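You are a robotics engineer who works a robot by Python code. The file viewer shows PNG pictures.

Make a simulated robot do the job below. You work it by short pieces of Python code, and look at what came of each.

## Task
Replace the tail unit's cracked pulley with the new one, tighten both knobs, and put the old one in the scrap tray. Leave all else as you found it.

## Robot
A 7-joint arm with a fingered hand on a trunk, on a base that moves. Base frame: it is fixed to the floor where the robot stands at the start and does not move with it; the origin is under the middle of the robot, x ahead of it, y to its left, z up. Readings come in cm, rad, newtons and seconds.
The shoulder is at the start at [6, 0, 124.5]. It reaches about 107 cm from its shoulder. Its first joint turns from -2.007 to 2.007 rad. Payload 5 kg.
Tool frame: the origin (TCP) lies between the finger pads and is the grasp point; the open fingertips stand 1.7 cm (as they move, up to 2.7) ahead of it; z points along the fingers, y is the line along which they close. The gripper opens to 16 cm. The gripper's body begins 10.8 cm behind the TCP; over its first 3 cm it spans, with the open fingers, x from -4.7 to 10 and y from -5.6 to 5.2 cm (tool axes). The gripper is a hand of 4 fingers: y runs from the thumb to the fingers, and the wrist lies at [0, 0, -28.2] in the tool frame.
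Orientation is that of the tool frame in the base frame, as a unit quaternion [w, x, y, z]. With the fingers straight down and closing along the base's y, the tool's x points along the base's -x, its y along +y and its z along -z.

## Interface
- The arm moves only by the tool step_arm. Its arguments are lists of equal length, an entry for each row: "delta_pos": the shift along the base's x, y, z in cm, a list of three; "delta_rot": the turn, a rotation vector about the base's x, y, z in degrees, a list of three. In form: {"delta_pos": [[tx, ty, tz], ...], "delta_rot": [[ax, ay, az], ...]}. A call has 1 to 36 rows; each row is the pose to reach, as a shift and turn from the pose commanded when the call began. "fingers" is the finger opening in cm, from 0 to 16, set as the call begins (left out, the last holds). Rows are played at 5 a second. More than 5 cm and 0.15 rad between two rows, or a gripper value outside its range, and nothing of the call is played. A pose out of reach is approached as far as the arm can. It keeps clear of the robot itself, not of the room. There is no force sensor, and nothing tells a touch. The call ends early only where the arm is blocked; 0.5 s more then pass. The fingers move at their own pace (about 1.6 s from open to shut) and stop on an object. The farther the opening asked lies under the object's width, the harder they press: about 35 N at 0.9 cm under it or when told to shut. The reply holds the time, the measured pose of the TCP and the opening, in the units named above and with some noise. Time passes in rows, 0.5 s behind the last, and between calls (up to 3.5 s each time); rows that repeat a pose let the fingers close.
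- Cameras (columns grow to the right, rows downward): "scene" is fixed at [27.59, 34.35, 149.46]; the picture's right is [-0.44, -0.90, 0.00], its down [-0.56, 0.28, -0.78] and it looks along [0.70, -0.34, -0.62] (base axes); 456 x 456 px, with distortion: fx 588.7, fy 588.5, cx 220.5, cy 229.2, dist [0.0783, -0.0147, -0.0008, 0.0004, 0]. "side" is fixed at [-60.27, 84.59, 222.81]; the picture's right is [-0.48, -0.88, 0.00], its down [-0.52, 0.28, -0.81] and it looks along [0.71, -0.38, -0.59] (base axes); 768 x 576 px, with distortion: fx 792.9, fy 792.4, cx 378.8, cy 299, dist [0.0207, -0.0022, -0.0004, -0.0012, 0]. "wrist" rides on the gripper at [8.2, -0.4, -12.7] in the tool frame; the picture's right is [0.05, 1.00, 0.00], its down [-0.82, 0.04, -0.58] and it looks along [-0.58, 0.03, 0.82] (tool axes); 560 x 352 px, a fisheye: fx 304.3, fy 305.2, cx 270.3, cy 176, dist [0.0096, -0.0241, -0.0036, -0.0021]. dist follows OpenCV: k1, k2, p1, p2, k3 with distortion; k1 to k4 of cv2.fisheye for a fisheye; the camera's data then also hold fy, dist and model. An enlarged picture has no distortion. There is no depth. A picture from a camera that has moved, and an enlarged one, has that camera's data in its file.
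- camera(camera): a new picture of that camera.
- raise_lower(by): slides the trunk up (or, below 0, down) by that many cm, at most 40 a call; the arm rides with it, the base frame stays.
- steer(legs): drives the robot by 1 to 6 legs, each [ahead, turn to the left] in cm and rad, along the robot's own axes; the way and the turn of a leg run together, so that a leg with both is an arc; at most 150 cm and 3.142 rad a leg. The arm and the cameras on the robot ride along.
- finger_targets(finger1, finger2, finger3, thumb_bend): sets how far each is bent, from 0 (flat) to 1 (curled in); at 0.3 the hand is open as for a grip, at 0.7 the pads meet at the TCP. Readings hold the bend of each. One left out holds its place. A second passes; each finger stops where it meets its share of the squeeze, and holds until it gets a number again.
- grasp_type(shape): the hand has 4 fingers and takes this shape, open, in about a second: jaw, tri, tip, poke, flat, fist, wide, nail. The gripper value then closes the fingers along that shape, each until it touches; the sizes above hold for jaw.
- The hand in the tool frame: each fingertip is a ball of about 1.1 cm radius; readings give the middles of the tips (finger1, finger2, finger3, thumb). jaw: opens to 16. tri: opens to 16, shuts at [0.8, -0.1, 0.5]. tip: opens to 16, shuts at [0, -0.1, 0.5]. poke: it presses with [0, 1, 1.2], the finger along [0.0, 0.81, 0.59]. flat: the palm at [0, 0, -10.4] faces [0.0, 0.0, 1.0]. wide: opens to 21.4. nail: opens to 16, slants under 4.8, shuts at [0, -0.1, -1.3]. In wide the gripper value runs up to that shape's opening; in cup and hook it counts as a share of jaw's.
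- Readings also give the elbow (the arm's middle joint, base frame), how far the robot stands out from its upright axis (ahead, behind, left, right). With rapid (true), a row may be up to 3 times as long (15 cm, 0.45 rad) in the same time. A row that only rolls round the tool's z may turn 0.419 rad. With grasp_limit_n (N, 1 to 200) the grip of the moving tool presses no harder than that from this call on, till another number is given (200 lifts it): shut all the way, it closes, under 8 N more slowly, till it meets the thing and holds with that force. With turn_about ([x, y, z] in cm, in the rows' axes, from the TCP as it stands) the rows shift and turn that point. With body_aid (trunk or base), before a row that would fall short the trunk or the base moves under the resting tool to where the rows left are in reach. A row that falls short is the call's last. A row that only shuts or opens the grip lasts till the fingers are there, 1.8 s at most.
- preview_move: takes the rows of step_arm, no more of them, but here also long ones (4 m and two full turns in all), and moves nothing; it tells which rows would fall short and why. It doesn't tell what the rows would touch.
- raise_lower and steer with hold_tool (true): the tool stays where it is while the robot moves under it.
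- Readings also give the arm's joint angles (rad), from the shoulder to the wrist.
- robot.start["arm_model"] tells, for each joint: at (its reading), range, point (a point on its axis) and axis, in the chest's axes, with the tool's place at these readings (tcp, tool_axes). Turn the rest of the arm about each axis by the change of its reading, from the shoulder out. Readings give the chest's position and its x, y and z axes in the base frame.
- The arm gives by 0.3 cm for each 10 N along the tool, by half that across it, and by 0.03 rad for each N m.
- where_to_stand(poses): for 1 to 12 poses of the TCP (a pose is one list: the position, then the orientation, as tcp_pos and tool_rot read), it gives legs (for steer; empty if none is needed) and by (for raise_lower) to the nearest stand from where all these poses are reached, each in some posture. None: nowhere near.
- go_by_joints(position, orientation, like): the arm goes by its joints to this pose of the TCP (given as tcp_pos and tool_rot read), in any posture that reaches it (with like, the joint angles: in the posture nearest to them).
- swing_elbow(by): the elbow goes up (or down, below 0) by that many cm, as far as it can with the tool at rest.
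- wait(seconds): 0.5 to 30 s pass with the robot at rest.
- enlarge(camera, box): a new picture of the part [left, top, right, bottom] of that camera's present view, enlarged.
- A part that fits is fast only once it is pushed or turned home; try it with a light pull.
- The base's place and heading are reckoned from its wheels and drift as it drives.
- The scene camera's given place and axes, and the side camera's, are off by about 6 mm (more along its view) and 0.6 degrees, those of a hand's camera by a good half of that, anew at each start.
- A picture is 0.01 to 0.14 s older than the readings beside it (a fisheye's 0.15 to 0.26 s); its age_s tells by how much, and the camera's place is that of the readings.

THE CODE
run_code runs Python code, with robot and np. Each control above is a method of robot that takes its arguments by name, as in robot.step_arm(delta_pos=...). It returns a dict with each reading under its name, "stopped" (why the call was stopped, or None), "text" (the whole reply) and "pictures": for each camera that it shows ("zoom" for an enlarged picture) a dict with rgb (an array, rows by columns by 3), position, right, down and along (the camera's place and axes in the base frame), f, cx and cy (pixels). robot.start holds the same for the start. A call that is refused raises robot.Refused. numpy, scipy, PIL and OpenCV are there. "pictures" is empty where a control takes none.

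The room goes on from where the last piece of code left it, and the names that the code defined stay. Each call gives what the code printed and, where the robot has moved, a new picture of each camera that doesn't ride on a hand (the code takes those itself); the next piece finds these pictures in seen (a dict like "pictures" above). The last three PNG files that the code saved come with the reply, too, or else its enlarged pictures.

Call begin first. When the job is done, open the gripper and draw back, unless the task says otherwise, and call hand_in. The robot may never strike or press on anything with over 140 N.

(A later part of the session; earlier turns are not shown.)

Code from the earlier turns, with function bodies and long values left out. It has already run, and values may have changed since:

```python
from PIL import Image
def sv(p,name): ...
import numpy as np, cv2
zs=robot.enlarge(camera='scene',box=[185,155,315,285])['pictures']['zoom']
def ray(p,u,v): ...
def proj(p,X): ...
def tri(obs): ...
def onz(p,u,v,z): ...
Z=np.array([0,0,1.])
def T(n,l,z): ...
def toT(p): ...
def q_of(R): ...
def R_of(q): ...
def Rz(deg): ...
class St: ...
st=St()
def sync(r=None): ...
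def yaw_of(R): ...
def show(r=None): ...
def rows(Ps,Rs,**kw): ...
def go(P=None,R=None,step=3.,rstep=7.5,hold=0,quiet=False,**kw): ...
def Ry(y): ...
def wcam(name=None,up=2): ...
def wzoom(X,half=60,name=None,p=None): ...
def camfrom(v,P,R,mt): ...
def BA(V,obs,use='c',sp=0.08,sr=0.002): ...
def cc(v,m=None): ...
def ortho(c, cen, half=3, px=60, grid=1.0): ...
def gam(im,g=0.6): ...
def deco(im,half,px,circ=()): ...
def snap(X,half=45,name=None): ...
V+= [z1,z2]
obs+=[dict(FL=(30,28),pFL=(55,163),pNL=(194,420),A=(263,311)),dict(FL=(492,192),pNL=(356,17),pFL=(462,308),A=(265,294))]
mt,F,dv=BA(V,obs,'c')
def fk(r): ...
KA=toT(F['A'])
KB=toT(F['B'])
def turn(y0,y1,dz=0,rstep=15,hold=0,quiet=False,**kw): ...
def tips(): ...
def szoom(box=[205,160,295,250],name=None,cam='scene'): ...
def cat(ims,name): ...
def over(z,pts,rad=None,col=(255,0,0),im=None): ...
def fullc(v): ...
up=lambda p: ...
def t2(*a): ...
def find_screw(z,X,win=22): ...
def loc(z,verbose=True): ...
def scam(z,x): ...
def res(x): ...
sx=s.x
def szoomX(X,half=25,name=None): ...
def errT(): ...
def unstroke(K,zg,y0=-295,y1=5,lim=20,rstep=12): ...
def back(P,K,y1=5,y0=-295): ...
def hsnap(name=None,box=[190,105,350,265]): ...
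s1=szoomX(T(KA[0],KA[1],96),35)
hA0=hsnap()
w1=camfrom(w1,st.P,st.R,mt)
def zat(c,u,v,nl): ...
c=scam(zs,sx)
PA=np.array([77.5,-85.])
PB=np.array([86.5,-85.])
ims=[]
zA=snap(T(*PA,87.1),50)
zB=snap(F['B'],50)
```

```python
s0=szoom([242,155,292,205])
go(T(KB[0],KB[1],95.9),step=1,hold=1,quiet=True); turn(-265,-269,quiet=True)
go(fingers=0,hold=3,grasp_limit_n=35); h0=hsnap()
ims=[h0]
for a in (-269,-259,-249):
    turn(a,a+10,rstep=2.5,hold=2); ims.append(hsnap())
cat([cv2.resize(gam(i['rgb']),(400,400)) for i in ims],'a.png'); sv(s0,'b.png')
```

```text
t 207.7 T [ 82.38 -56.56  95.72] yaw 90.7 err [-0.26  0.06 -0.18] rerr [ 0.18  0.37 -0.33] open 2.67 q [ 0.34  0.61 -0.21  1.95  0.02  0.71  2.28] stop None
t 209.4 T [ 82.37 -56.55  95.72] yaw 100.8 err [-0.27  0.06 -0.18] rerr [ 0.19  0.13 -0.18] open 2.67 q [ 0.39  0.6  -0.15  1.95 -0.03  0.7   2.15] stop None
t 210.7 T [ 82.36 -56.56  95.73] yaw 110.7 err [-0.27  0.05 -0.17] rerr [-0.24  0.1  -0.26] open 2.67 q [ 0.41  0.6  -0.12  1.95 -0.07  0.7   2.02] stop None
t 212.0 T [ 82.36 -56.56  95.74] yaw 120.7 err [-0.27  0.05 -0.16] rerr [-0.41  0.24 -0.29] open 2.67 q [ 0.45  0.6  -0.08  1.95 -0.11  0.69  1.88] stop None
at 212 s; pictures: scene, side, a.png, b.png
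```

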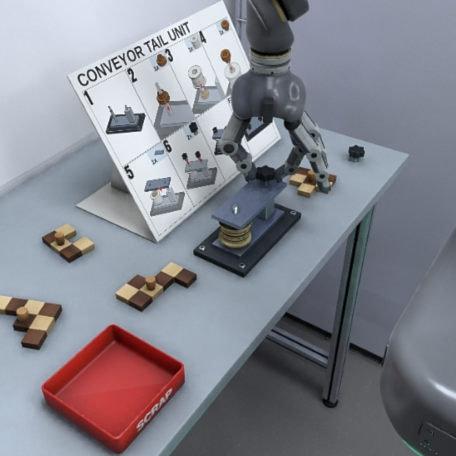

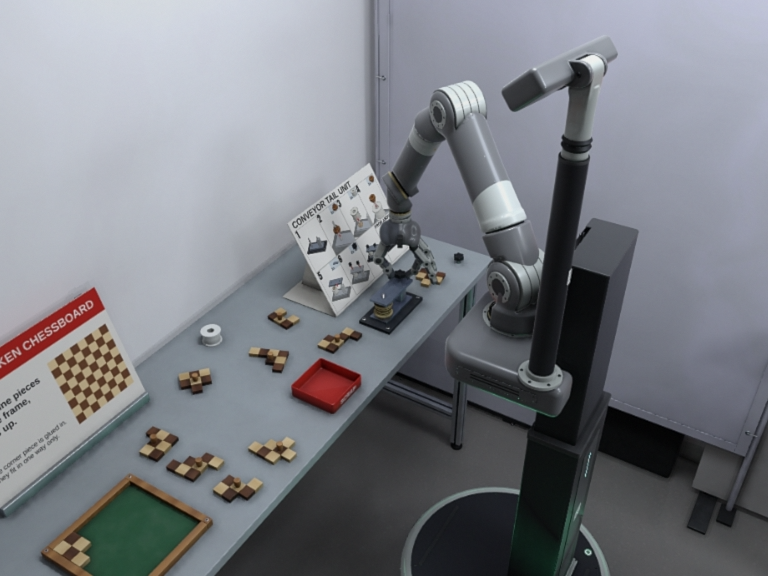

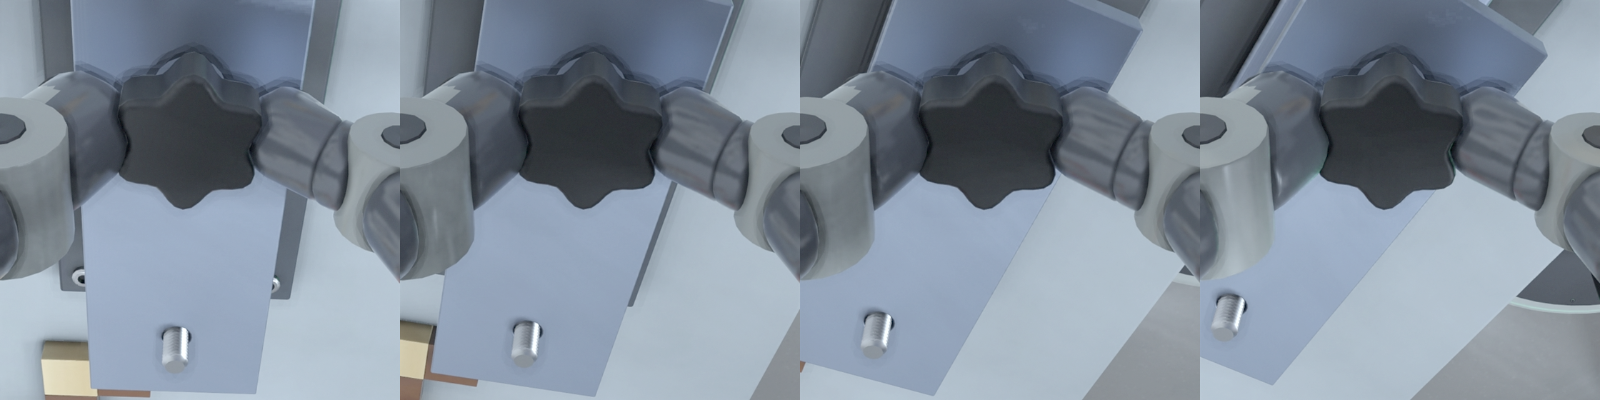

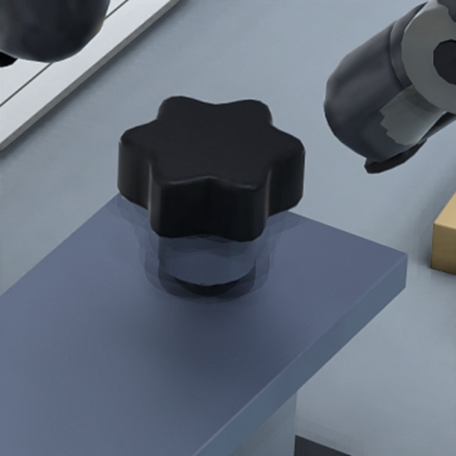

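```python
go(fingers=4.7,hold=1,quiet=True); go(st.P+Z*0.15,quiet=True); turn(-239,-299,quiet=True)
totB=30; zg=96.05; sh=[]
for i in range(6):
    out=unstroke(KB,zg,y0=-299,y1=1)
    if out is None: break
    P,e,za,zb=out; totB+=300
    if e[2]>-0.25: print('follows?'); break
    sh.append(back(P,KB,1,-299)); zg=P[2]
print(totB,P[2]); 
if sh: cat([gam(s['rgb']) for s in sh],'a.png')
cat([za,zb],'b.png')
```

```text
open 2.6 2.34 errs [-0.07  0.06 -0.02] [-0.19  0.02 -0.22] [-0.19  0.04 -0.21] pull [-0.06  0.09 -0.44]
open 2.6 2.6 errs [-0.09  0.04 -0.05] [-0.06  0.01 -0.04] [0.   0.07 0.02] pull [-0.12  0.03 -0.07]
follows?
630 96.25833333333337
at 243 s; pictures: scene, side, a.png, b.png
```

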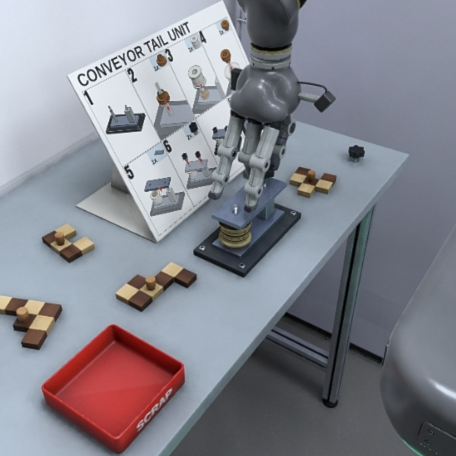

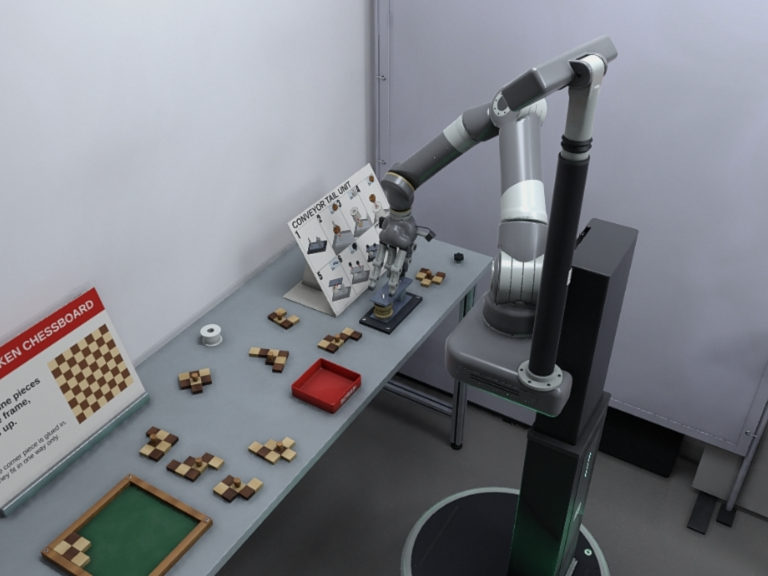

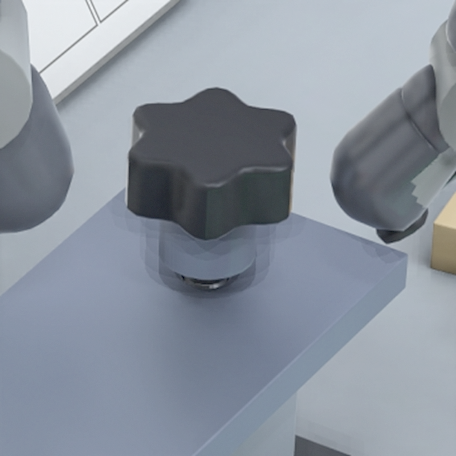

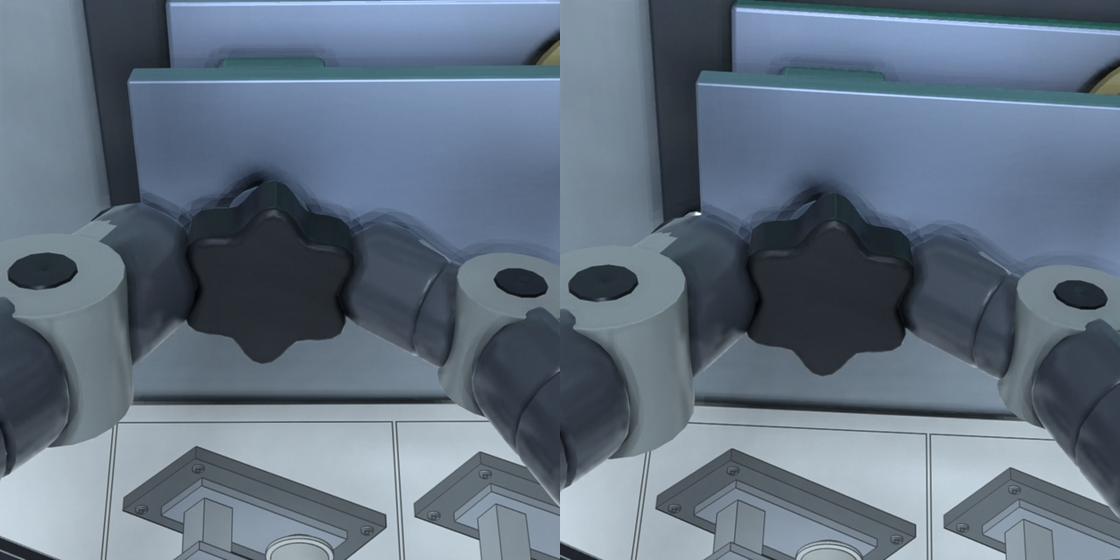

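```python
ok=True
for i in range(3):
    go(st.P+Z*0.35,step=0.2,hold=1,quiet=True); e=errT(); print(st.P[2],e,st.r['opening'])
    if e[2]<-0.38: ok=False; break
if ok:
    go(T(KB[0],KB[1],102),step=0.8,quiet=True)
    turn(1,-180,rstep=15,hold=2); hB0=hsnap()
    go(T(*PB,102),quiet=True); go(T(*PB,91),step=2,quiet=True)
    for z in (88.6,88.1,87.9,87.75,87.6,87.45,87.3):
        go(T(*PB,z),step=0.6,hold=1,quiet=True); e=errT(); print(z,e)
        if e[2]>0.17: break
    cat([hA0,hB0,hsnap()],'a.png')
```

```text
97.05833333333337 [-0.1   0.03 -0.25] 2.6
97.40833333333336 [-0.06  0.01 -0.19] 2.6
97.75833333333335 [-0.09  0.12 -0.1 ] 2.6
t 250.6 T [ 82.54 -56.58 101.78] yaw -180.1 err [-0.1   0.03 -0.22] rerr [ 0.36  0.02 -0.09] open 2.6 q [ 0.73  0.5   0.26  1.94 -0.41  0.85  1.  ] stop None
88.6 [ 0.11 -0.04 -0.07]
88.1 [ 0.06  0.07 -0.12]
87.9 [-0.1  -0.06  0.04]
87.75 [-0.15  0.01 -0.08]
87.6 [-0.14 -0.15 -0.11]
87.45 [-0.09  0.04  0.06]
87.3 [-0.11  0.07  0.19]
at 259 s; pictures: scene, side, a.png
```

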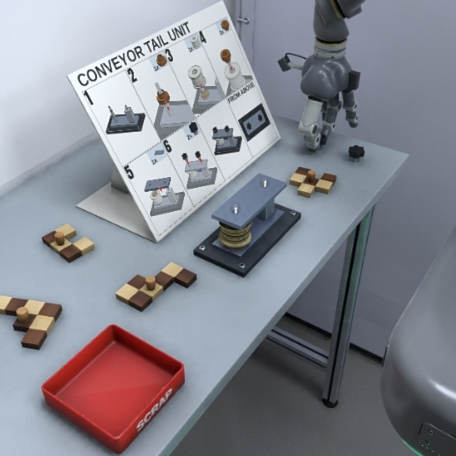

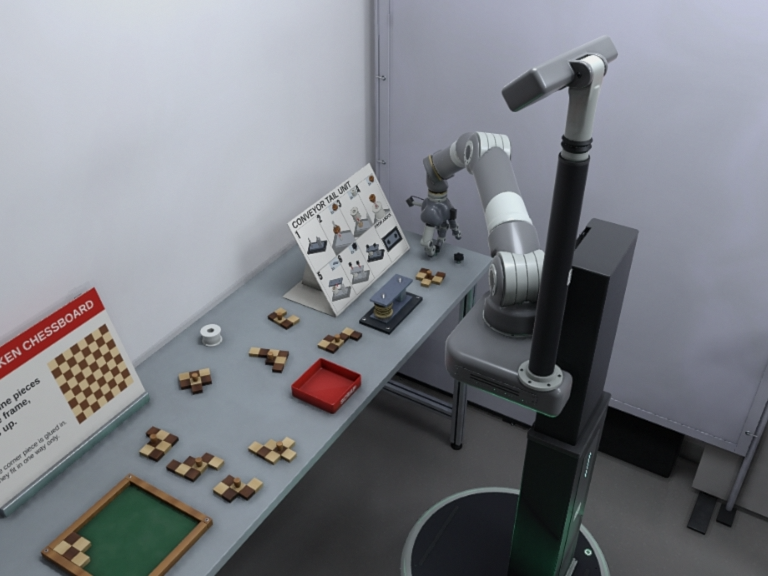

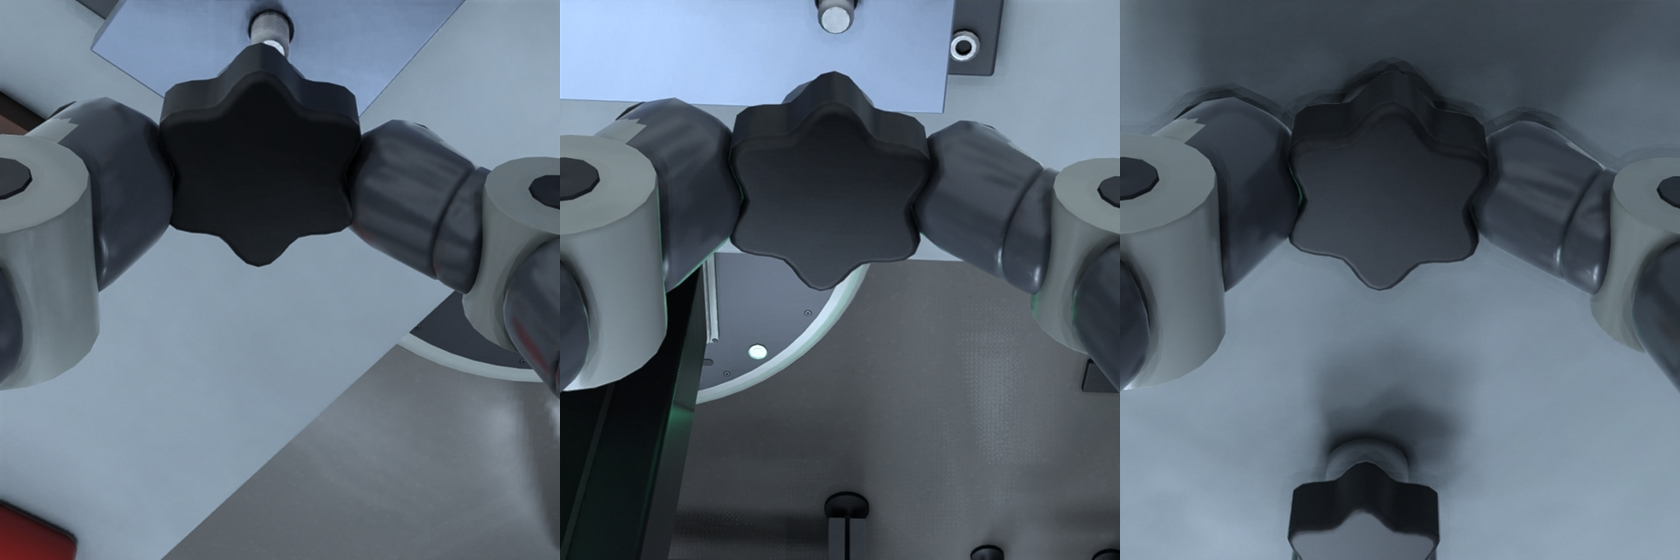

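```python
go(T(*PB,87.48),hold=1,quiet=True); go(fingers=4.6,hold=3,quiet=True)
go(T(*PB,92),step=1,hold=1,quiet=True); go(T(86.5,-85,96),hold=2,quiet=True); zP=snap(T(82,-85,87),90)
Image.fromarray(deco(gam(ortho(cc(zP),[82,-85,87.1],7.5,50)),7.5,50)).save('a.png')
go(T(84,-85,102),quiet=True); go(T(82.6,-52.1,102),quiet=True)
r=robot.grasp_type(shape='jaw'); st.r=r
W=[]
y=-180
for y1,pos in [(-180,(82.6,-52.1,99)),(-270,(82.6,-52.1,101)),(-90,(82.6,-52.1,101)),(0,(82.6,-52.1,99))]:
    if y1!=y: go(T(82.6,-52.1,101),quiet=True); turn(y,y1,quiet=True)
    y=y1; go(T(*pos),hold=3,quiet=True); W.append(snap(T(82.6,-52.1,92.7),115))
cat(W[:2],'b.png'); cat(W[2:],'c.png')
```

```text
at 281 s; pictures: scene, side, a.png, b.png, c.png
```

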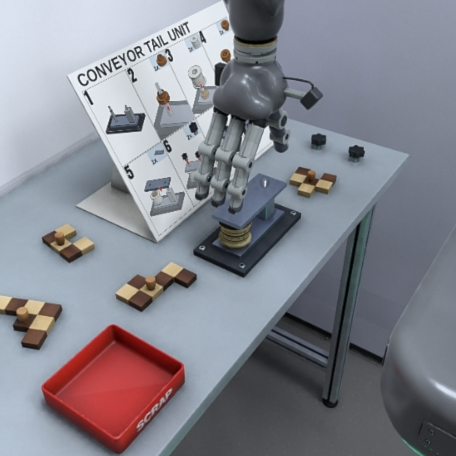

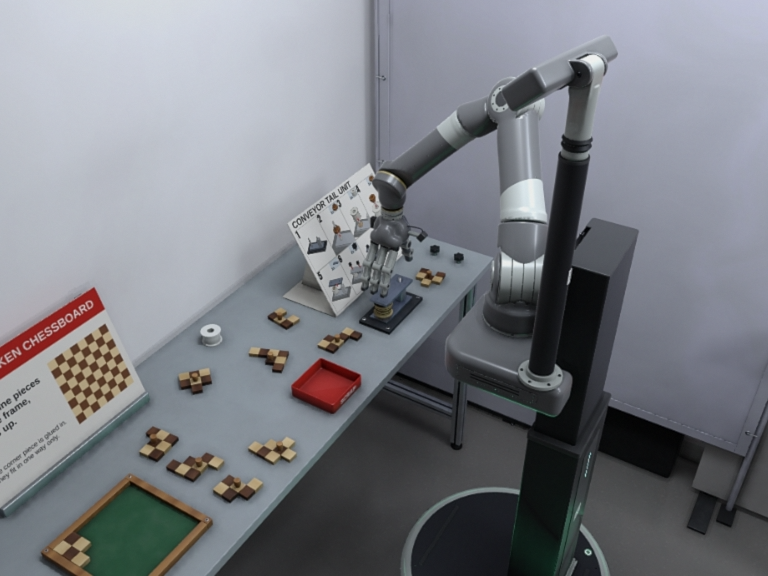

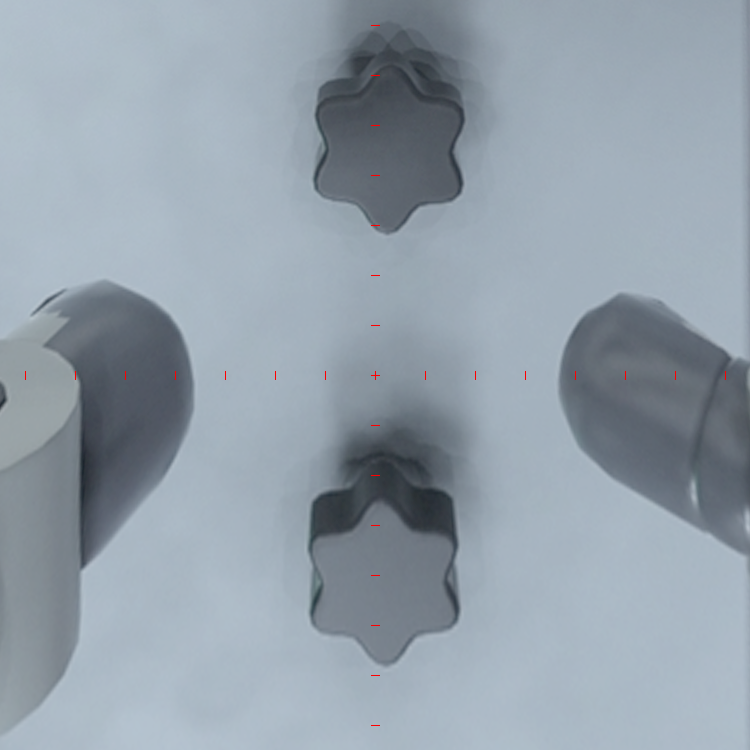

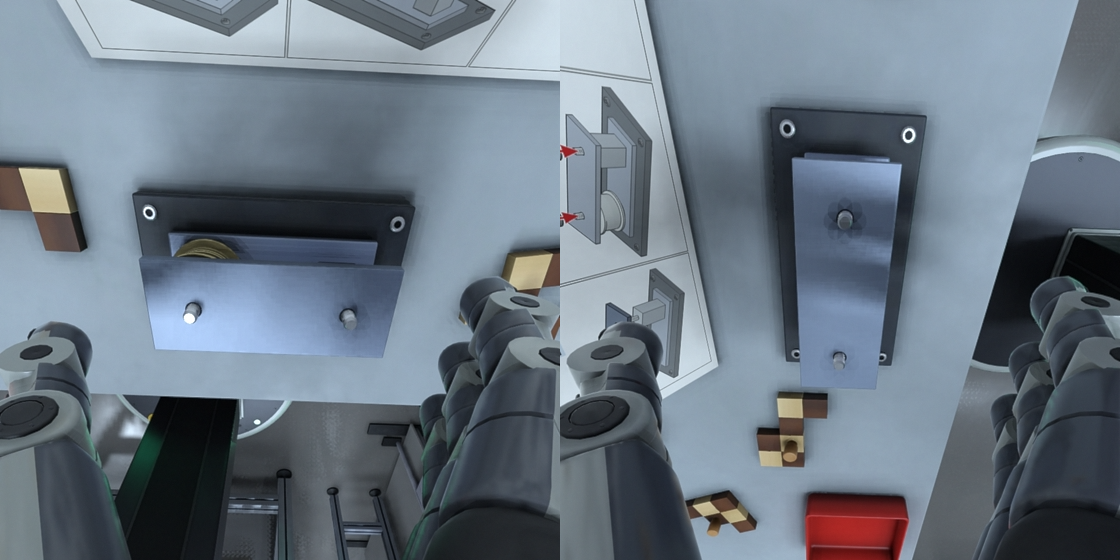

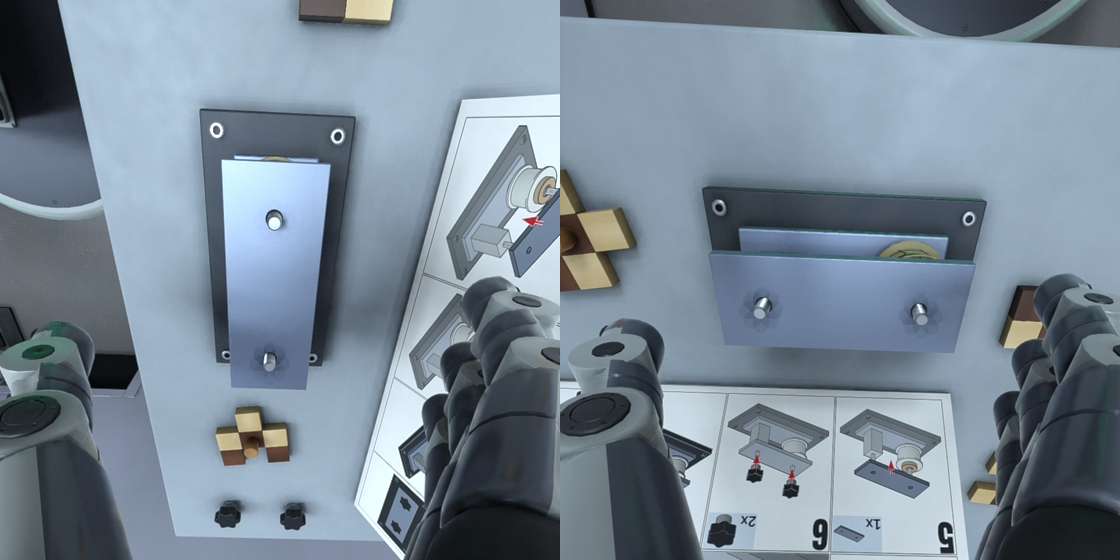

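```python
V+=W
obs+=[dict(FL=(149,212),FR=(398,223),sA=(189,318),sB=(349,323)),dict(FR=(227,128),NR=(348,134),sB=(284,222),sA=(279,365)),dict(NL=(216,129),FL=(338,135),sA=(274,224),sB=(269,367)),dict(NR=(159,207),NL=(408,218),sB=(200,314),sA=(361,319))]
mt2,F2,dv=BA(V,obs,'c')
mt=mt2; F=F2
SA=toT(F['sA']); SB=toT(F['sB']); MID=(SA+SB)/2; UY=np.degrees(np.arctan2(-(SA[0]-SB[0]),SA[1]-SB[1])); print(MID,UY,np.linalg.norm(SA-SB))
go(T(MID[0],MID[1],100),fingers=8,quiet=True); turn(0,-90+UY,quiet=True,hold=2)
go(T(MID[0],MID[1],93.55),step=1,hold=2)
zz=szoomX(T(MID[0],MID[1],92),45,'a.png'); hsnap('b.png',[150,60,390,300])
```

```text
c cost 35.70827683465777 mount [0.24 0.4  0.01] [0.21 0.2  0.21] rms px 0.5512132311069973
[[-0.06  0.03 -0.09  0.02  0.11 -0.02]
 [-0.06 -0.02  0.04 -0.03  0.05 -0.  ]
 [-0.05  0.05 -0.07 -0.03  0.07 -0.12]
 [ 0.08 -0.03 -0.04  0.01 -0.08  0.06]
 [ 0.03 -0.01  0.08  0.   -0.02 -0.04]
 [ 0.12  0.02  0.03  0.   -0.06  0.  ]
 [-0.12 -0.09  0.04 -0.03  0.01  0.03]
 [ 0.03  0.03  0.02  0.05 -0.04  0.02]
 [ 0.06  0.02 -0.01  0.04 -0.01 -0.01]
 [-0.03  0.09  0.02  0.03  0.    0.02]
 [ 0.06 -0.07 -0.05 -0.05 -0.03  0.02]
 [-0.06 -0.01  0.03 -0.01  0.02 -0.  ]]
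A [ 82.52 -47.64  95.22]
B [ 82.62 -56.6   95.34]
FL [ 86.41 -43.69  86.1 ]
FR [ 86.55 -60.54  86.23]
NL [ 78.6  -43.77  86.2 ]
NR [ 78.74 -60.61  86.28]
pFL [ 85.28 -44.95  92.83]
pFR [ 85.43 -59.31  92.83]
pNL [ 79.72 -44.97  92.8 ]
pNR [ 79.88 -59.36  92.79]
sA [ 82.54 -47.68  94.06]
sB [ 82.64 -56.61  94.07]
[ 82.59 -52.14  94.06] 0.673134008448418 8.93782234313384
t 285.2 T [ 82.31 -52.2   93.29] yaw -89.3 err [-0.28 -0.05 -0.26] rerr [ 0.04  0.16 -0.01] open 7.91 q [ 0.88  0.69  0.53  2.01 -0.78  0.7  -0.12] stop None
at 285 s; pictures: scene, side, a.png, b.png
```

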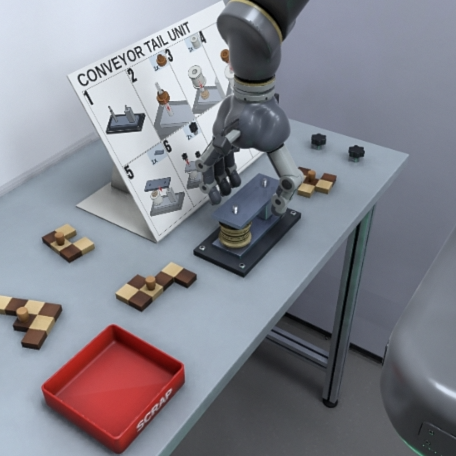

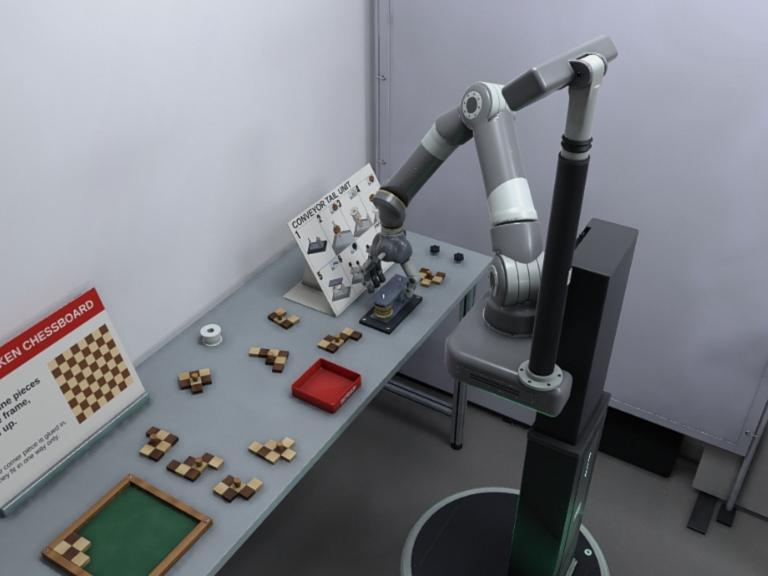

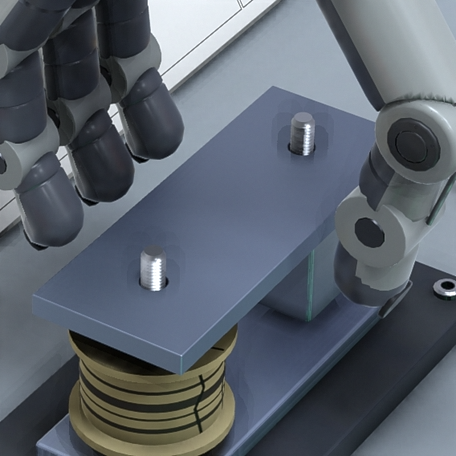

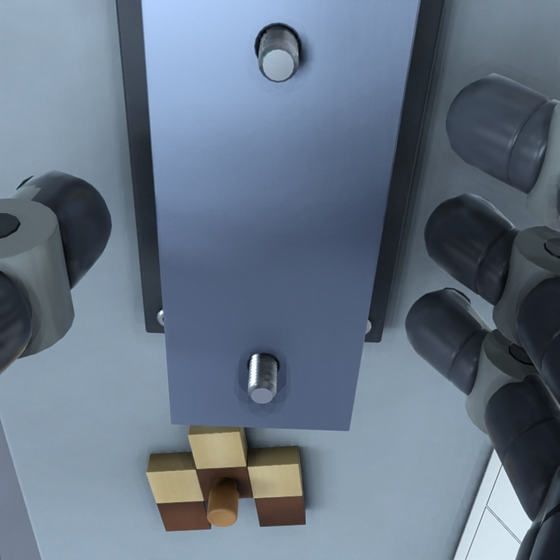

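```python
PBOX=[150,50,390,290]
hp0=hsnap(box=PBOX)
go(T(MID[0],MID[1],93.62),hold=1,quiet=True)
go(fingers=0,hold=8,grasp_limit_n=25); print(st.r['fingertips'])
hp1=hsnap(box=PBOX)
for i in range(4):
    go(st.P+Z*0.5,step=0.2,hold=1,quiet=True); e=errT(); print(st.P[2],e,st.r['opening'])
    if e[2]<-0.4: break
hp2=hsnap(box=PBOX); cat([hp1,hp2],'b.png')
zz=szoomX(T(MID[0],MID[1],92),45,'a.png')
```

```text
t 288.9 T [ 82.29 -52.07  93.33] yaw -89.3 err [-0.3   0.07 -0.29] rerr [ 0.04  0.16 -0.01] open 5.13 q [ 0.88  0.69  0.53  2.01 -0.78  0.7  -0.11] stop None
[[2.94, 3.62, 0.59], [0.04, 3.62, 0.61], [-3.04, 3.66, 0.56], [-0.05, -3.71, 0.4]]
94.12 [ 0.09 -0.02 -0.12] 5.13
94.62 [ 0.14  0.01 -0.25] 5.15
95.12 [ 0.69 -0.08  0.  ] 3.12
95.62 [-0.08  0.06 -0.05] 0.46
at 293 s; pictures: scene, side, b.png, a.png
```

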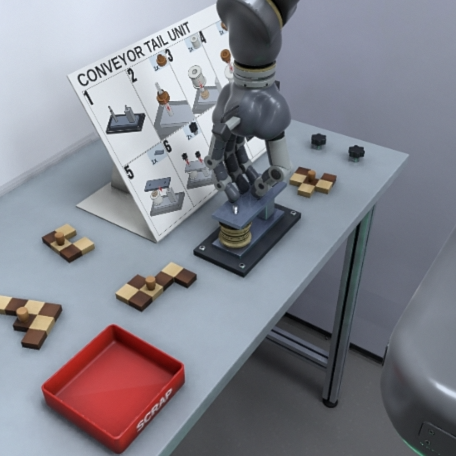

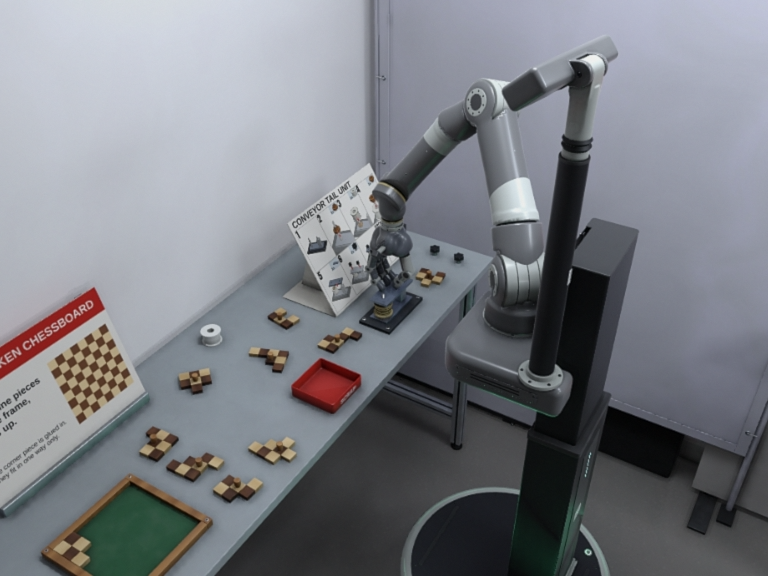

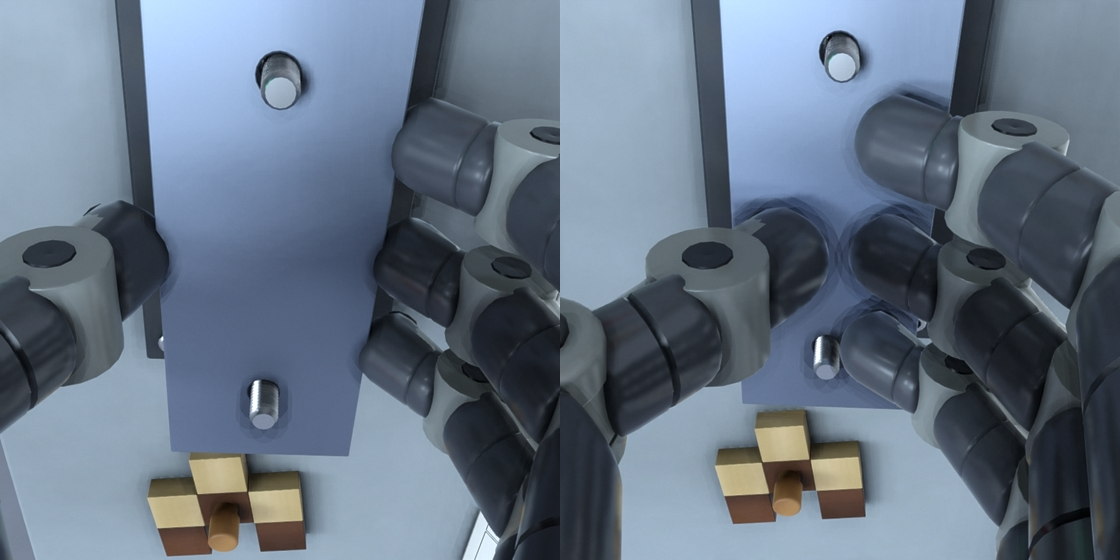

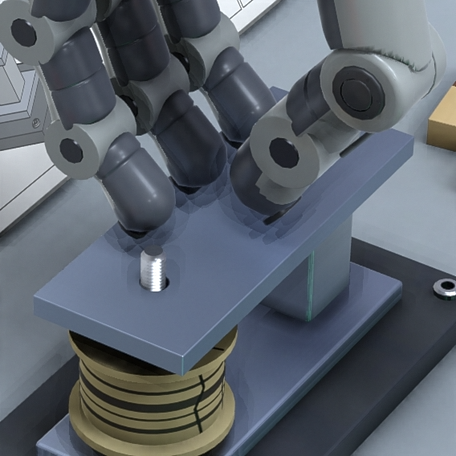

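```python
go(T(MID[0],MID[1],97),hold=1,quiet=True); go(fingers=7.2,hold=5,quiet=True)
ims=[]
for z in (94.2,93.8,93.4,93.0,92.6):
    go(T(MID[0],MID[1],z),step=1,hold=1,quiet=True)
    go(fingers=0,hold=10,grasp_limit_n=10,quiet=True); ft=np.array(st.r['fingertips']); print(z,st.r['opening'],ft[:,1],ft[:,2],errT())
    ims.append(gam(szoomX(T(MID[0],MID[1],92.5),35)['rgb']))
    go(fingers=7.2,hold=3,quiet=True)
cat(ims[:3],'a.png'); cat(ims[3:],'b.png')
```

```text
94.2 4.88 [ 3.52  3.44  3.36 -3.63] [0.64 0.55 0.63 0.46] [-0.09  0.08  0.16]
93.8 5.17 [ 3.59  3.62  3.6  -3.78] [0.67 0.63 0.66 0.39] [0.15 0.04 0.03]
93.4 5.16 [ 3.64  3.6   3.58 -3.91] [0.66 0.58 0.62 0.36] [-0.01  0.02 -0.08]
93.0 5.16 [ 3.61  3.6   3.64 -3.93] [0.54 0.65 0.58 0.41] [-0.03 -0.06 -0.05]
92.6 4.3 [ 3.24  2.91  3.03 -3.42] [0.59 0.63 0.63 0.4 ] [-0.21 -0.03 -0.1 ]
at 326 s; pictures: scene, side, a.png, b.png
```

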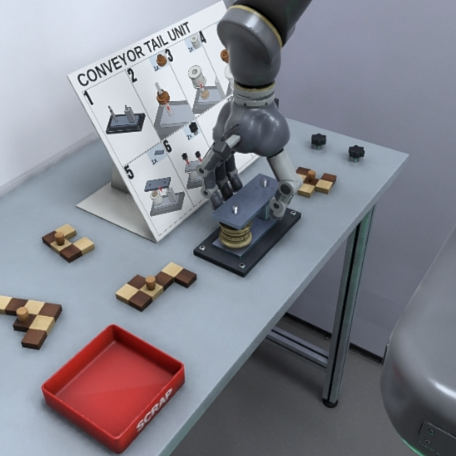

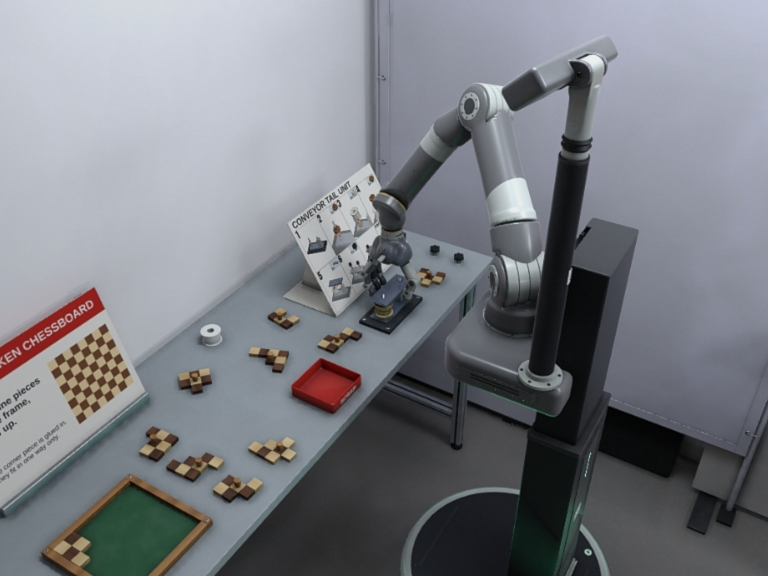

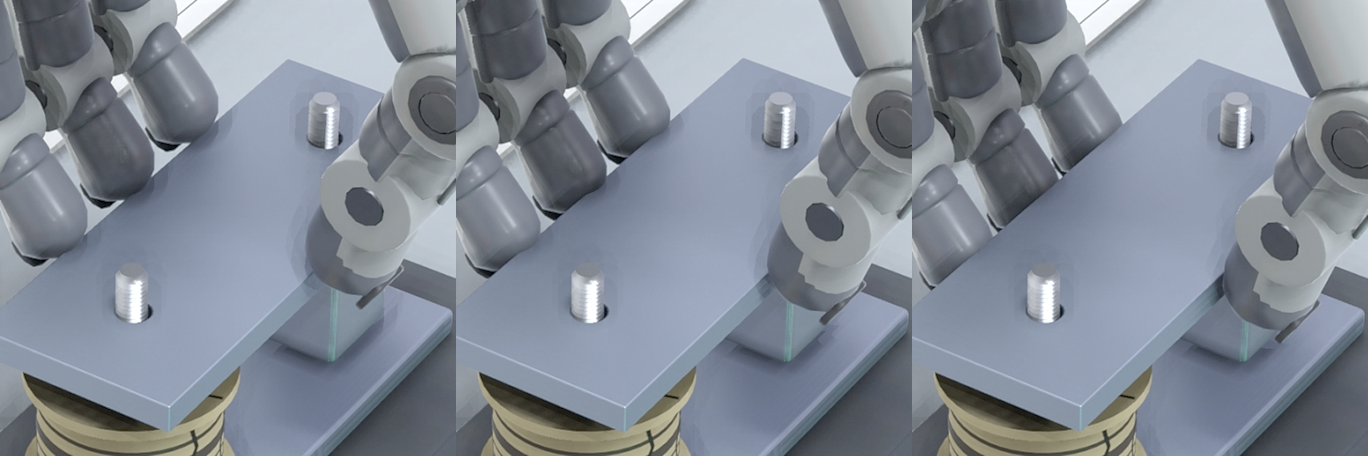

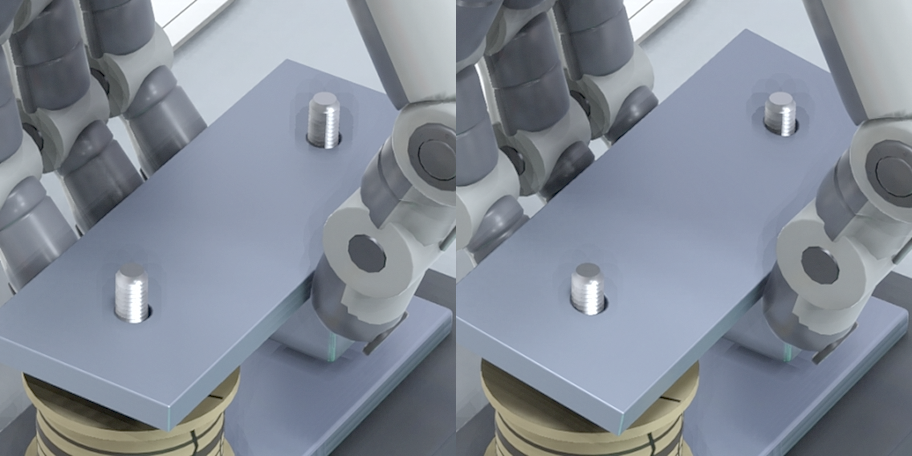

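```python
go(T(MID[0],MID[1],93.3),step=1,hold=1,quiet=True); hp0=hsnap(box=PBOX)
go(fingers=0,hold=10,grasp_limit_n=20,quiet=True); print(st.r['fingertips'])
hp1=hsnap(box=PBOX); ims=[gam(szoomX(T(MID[0],MID[1],92.5),35)['rgb'])]; hs=[hp0,hp1]
for i in range(2):
    go(st.P+Z*0.35,step=0.2,hold=1,quiet=True); e=errT(); print(st.P[2],e,st.r['opening'])
    ims.append(gam(szoomX(T(MID[0],MID[1],92.5),35)['rgb']))
hs.append(hsnap(box=PBOX))
cat(ims,'a.png'); cat(hs,'b.png')
```

```text
[[3.02, 3.74, 0.56], [0.08, 3.58, 0.73], [-3.05, 3.59, 0.6], [0.02, -3.7, 0.43]]
93.64999999999999 [-0.14  0.09 -0.16] 5.02
93.99999999999999 [-0.05 -0.02 -0.11] 5.02
at 332 s; pictures: scene, side, a.png, b.png
```

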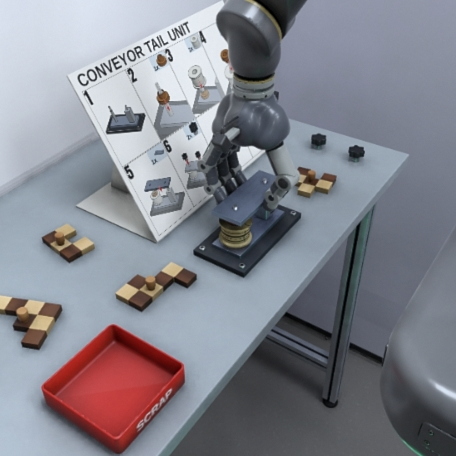

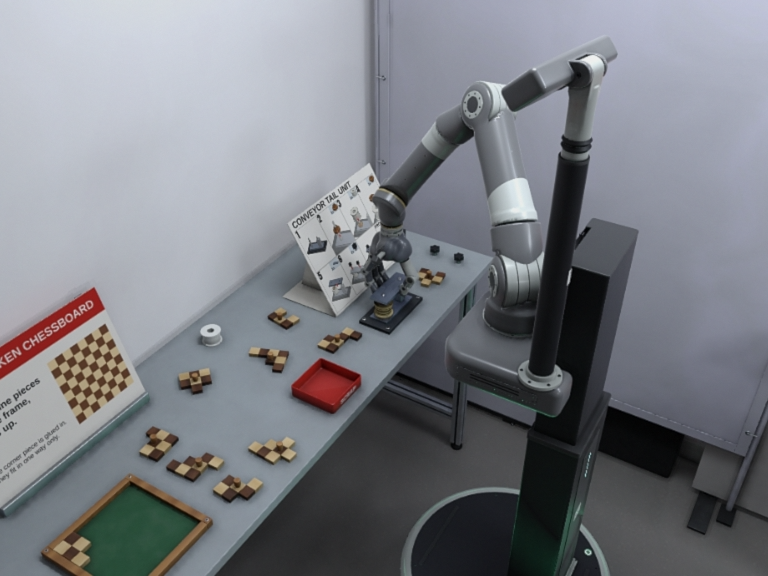

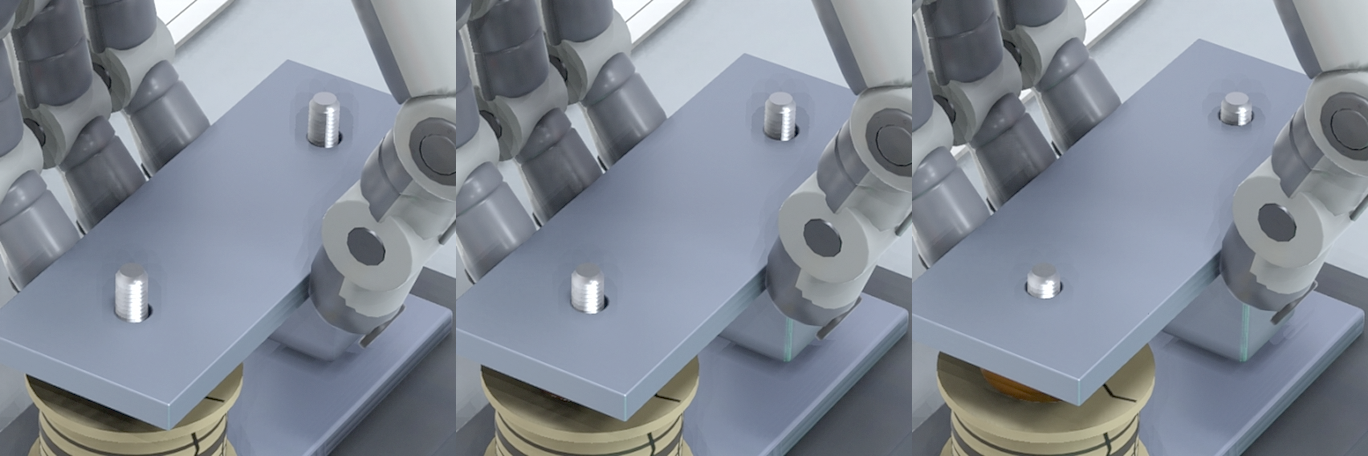

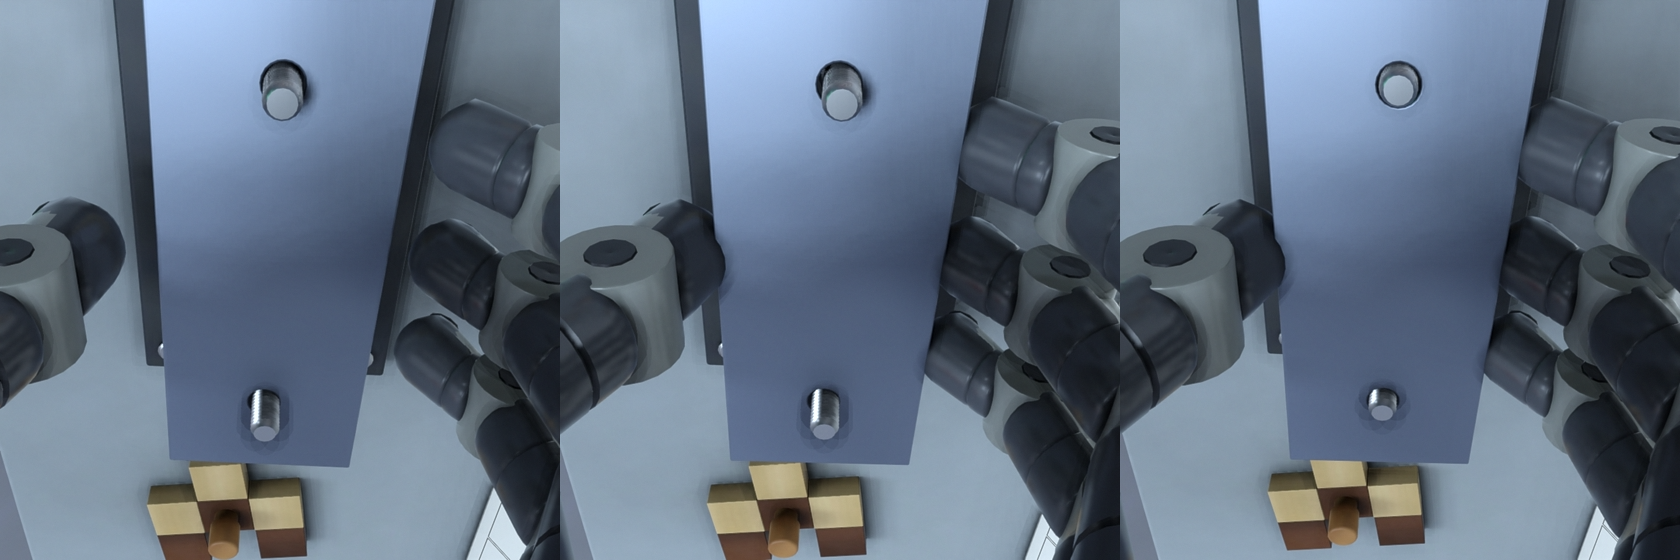

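```python
ims=[];hs=[]
for i in range(3):
    go(st.P+Z*(0.4 if i<2 else 0.9),step=0.2,hold=1,quiet=True); e=errT(); print(st.P[2],e,st.r['opening'])
    ims.append(gam(szoomX(T(MID[0],MID[1],93.5),40)['rgb'])); hs.append(hsnap(box=PBOX))
cat(ims,'a.png'); cat(hs,'b.png'); hpl=hs[-1]
```

```text
94.39999999999999 [-0.05 -0.07 -0.26] 5.02
94.8 [-0.14  0.08 -0.28] 5.02
95.7 [-0.04  0.06  0.01] 5.07
at 334 s; pictures: scene, side, a.png, b.png
```

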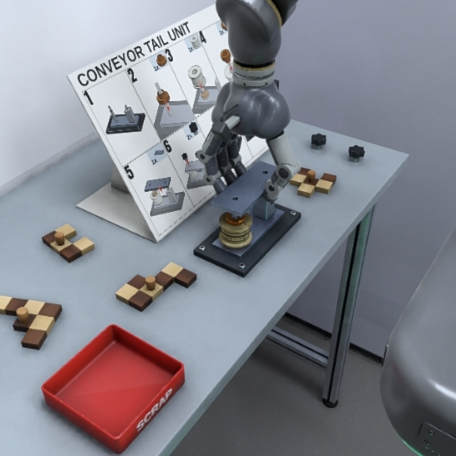

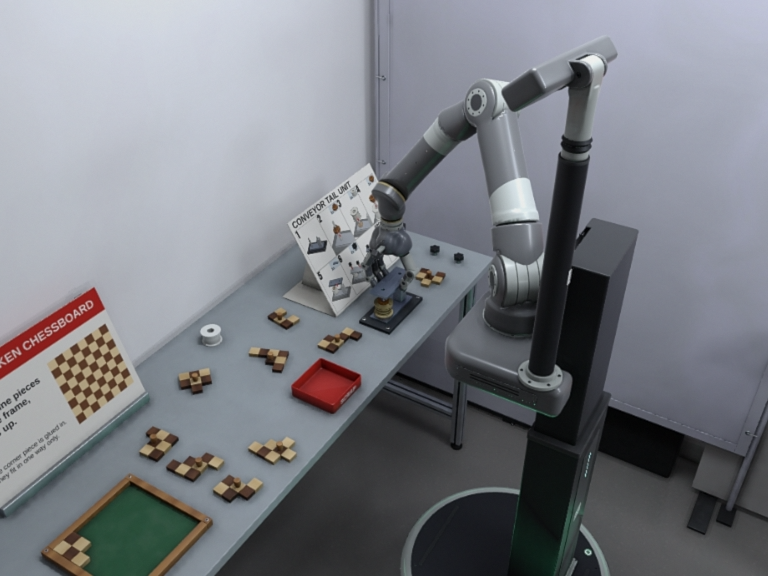

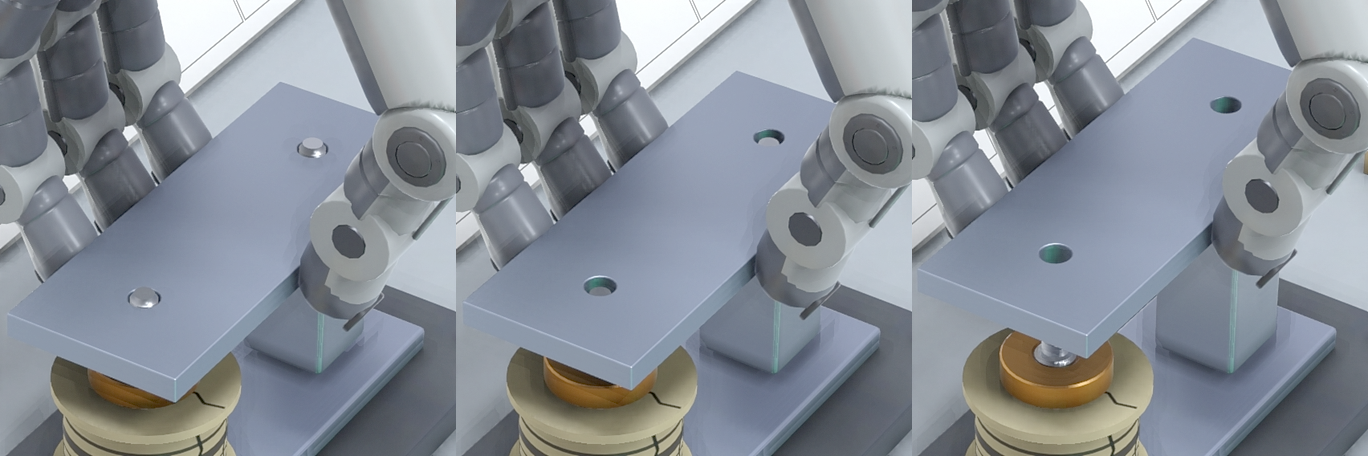

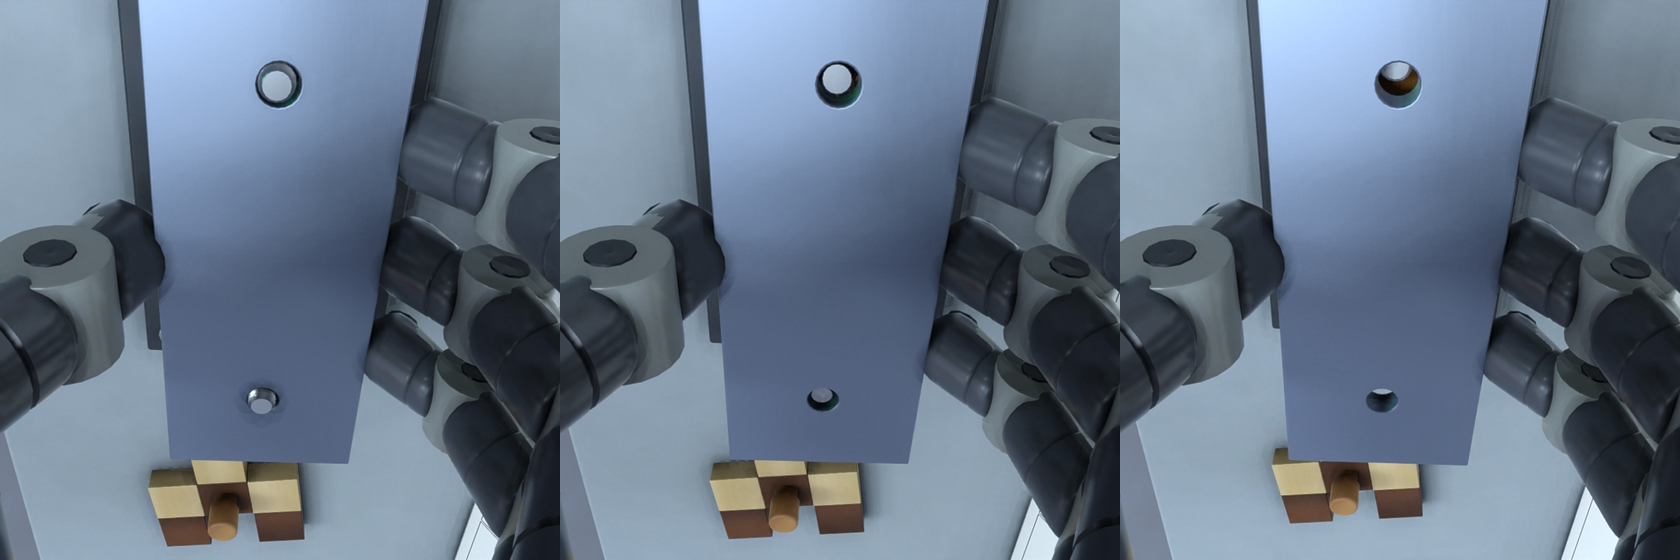

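```python
PP=np.array([82.2,-85.2])
go(T(MID[0],MID[1],100),step=1,quiet=True)
go(T(82.2,-70,100),step=2,quiet=True); go(T(*PP,98),Ry(-180),step=2,rstep=7.5,hold=1)
go(T(*PP,90.5),step=1.5,hold=1,quiet=True); h1=hsnap(box=PBOX); s1=szoomX(T(*PP,87),40)
for z in (89.0,88.6,88.4,88.25,88.1,87.95):
    go(T(*PP,z),step=0.5,hold=1,quiet=True); e=errT(); print(z,e,st.r['opening'])
    if e[2]>0.12: break
cat([s1,szoomX(T(*PP,87),40)],'a.png'); cat([h1,hsnap(box=PBOX)],'b.png')
```

```text
t 341.3 T [ 81.93 -85.29  97.97] yaw -179.9 err [-0.27 -0.09 -0.03] rerr [0.   0.   0.13] open 5.06 q [ 1.01  0.94  0.2   1.22 -0.52  1.18  0.48] stop None
89.0 [-0.1  -0.06  0.  ] 5.06
88.6 [-0.08  0.07 -0.14] 5.06
88.4 [-0.08  0.12  0.02] 5.06
88.25 [-0.08 -0.04  0.17] 5.05
at 345 s; pictures: scene, side, a.png, b.png
```

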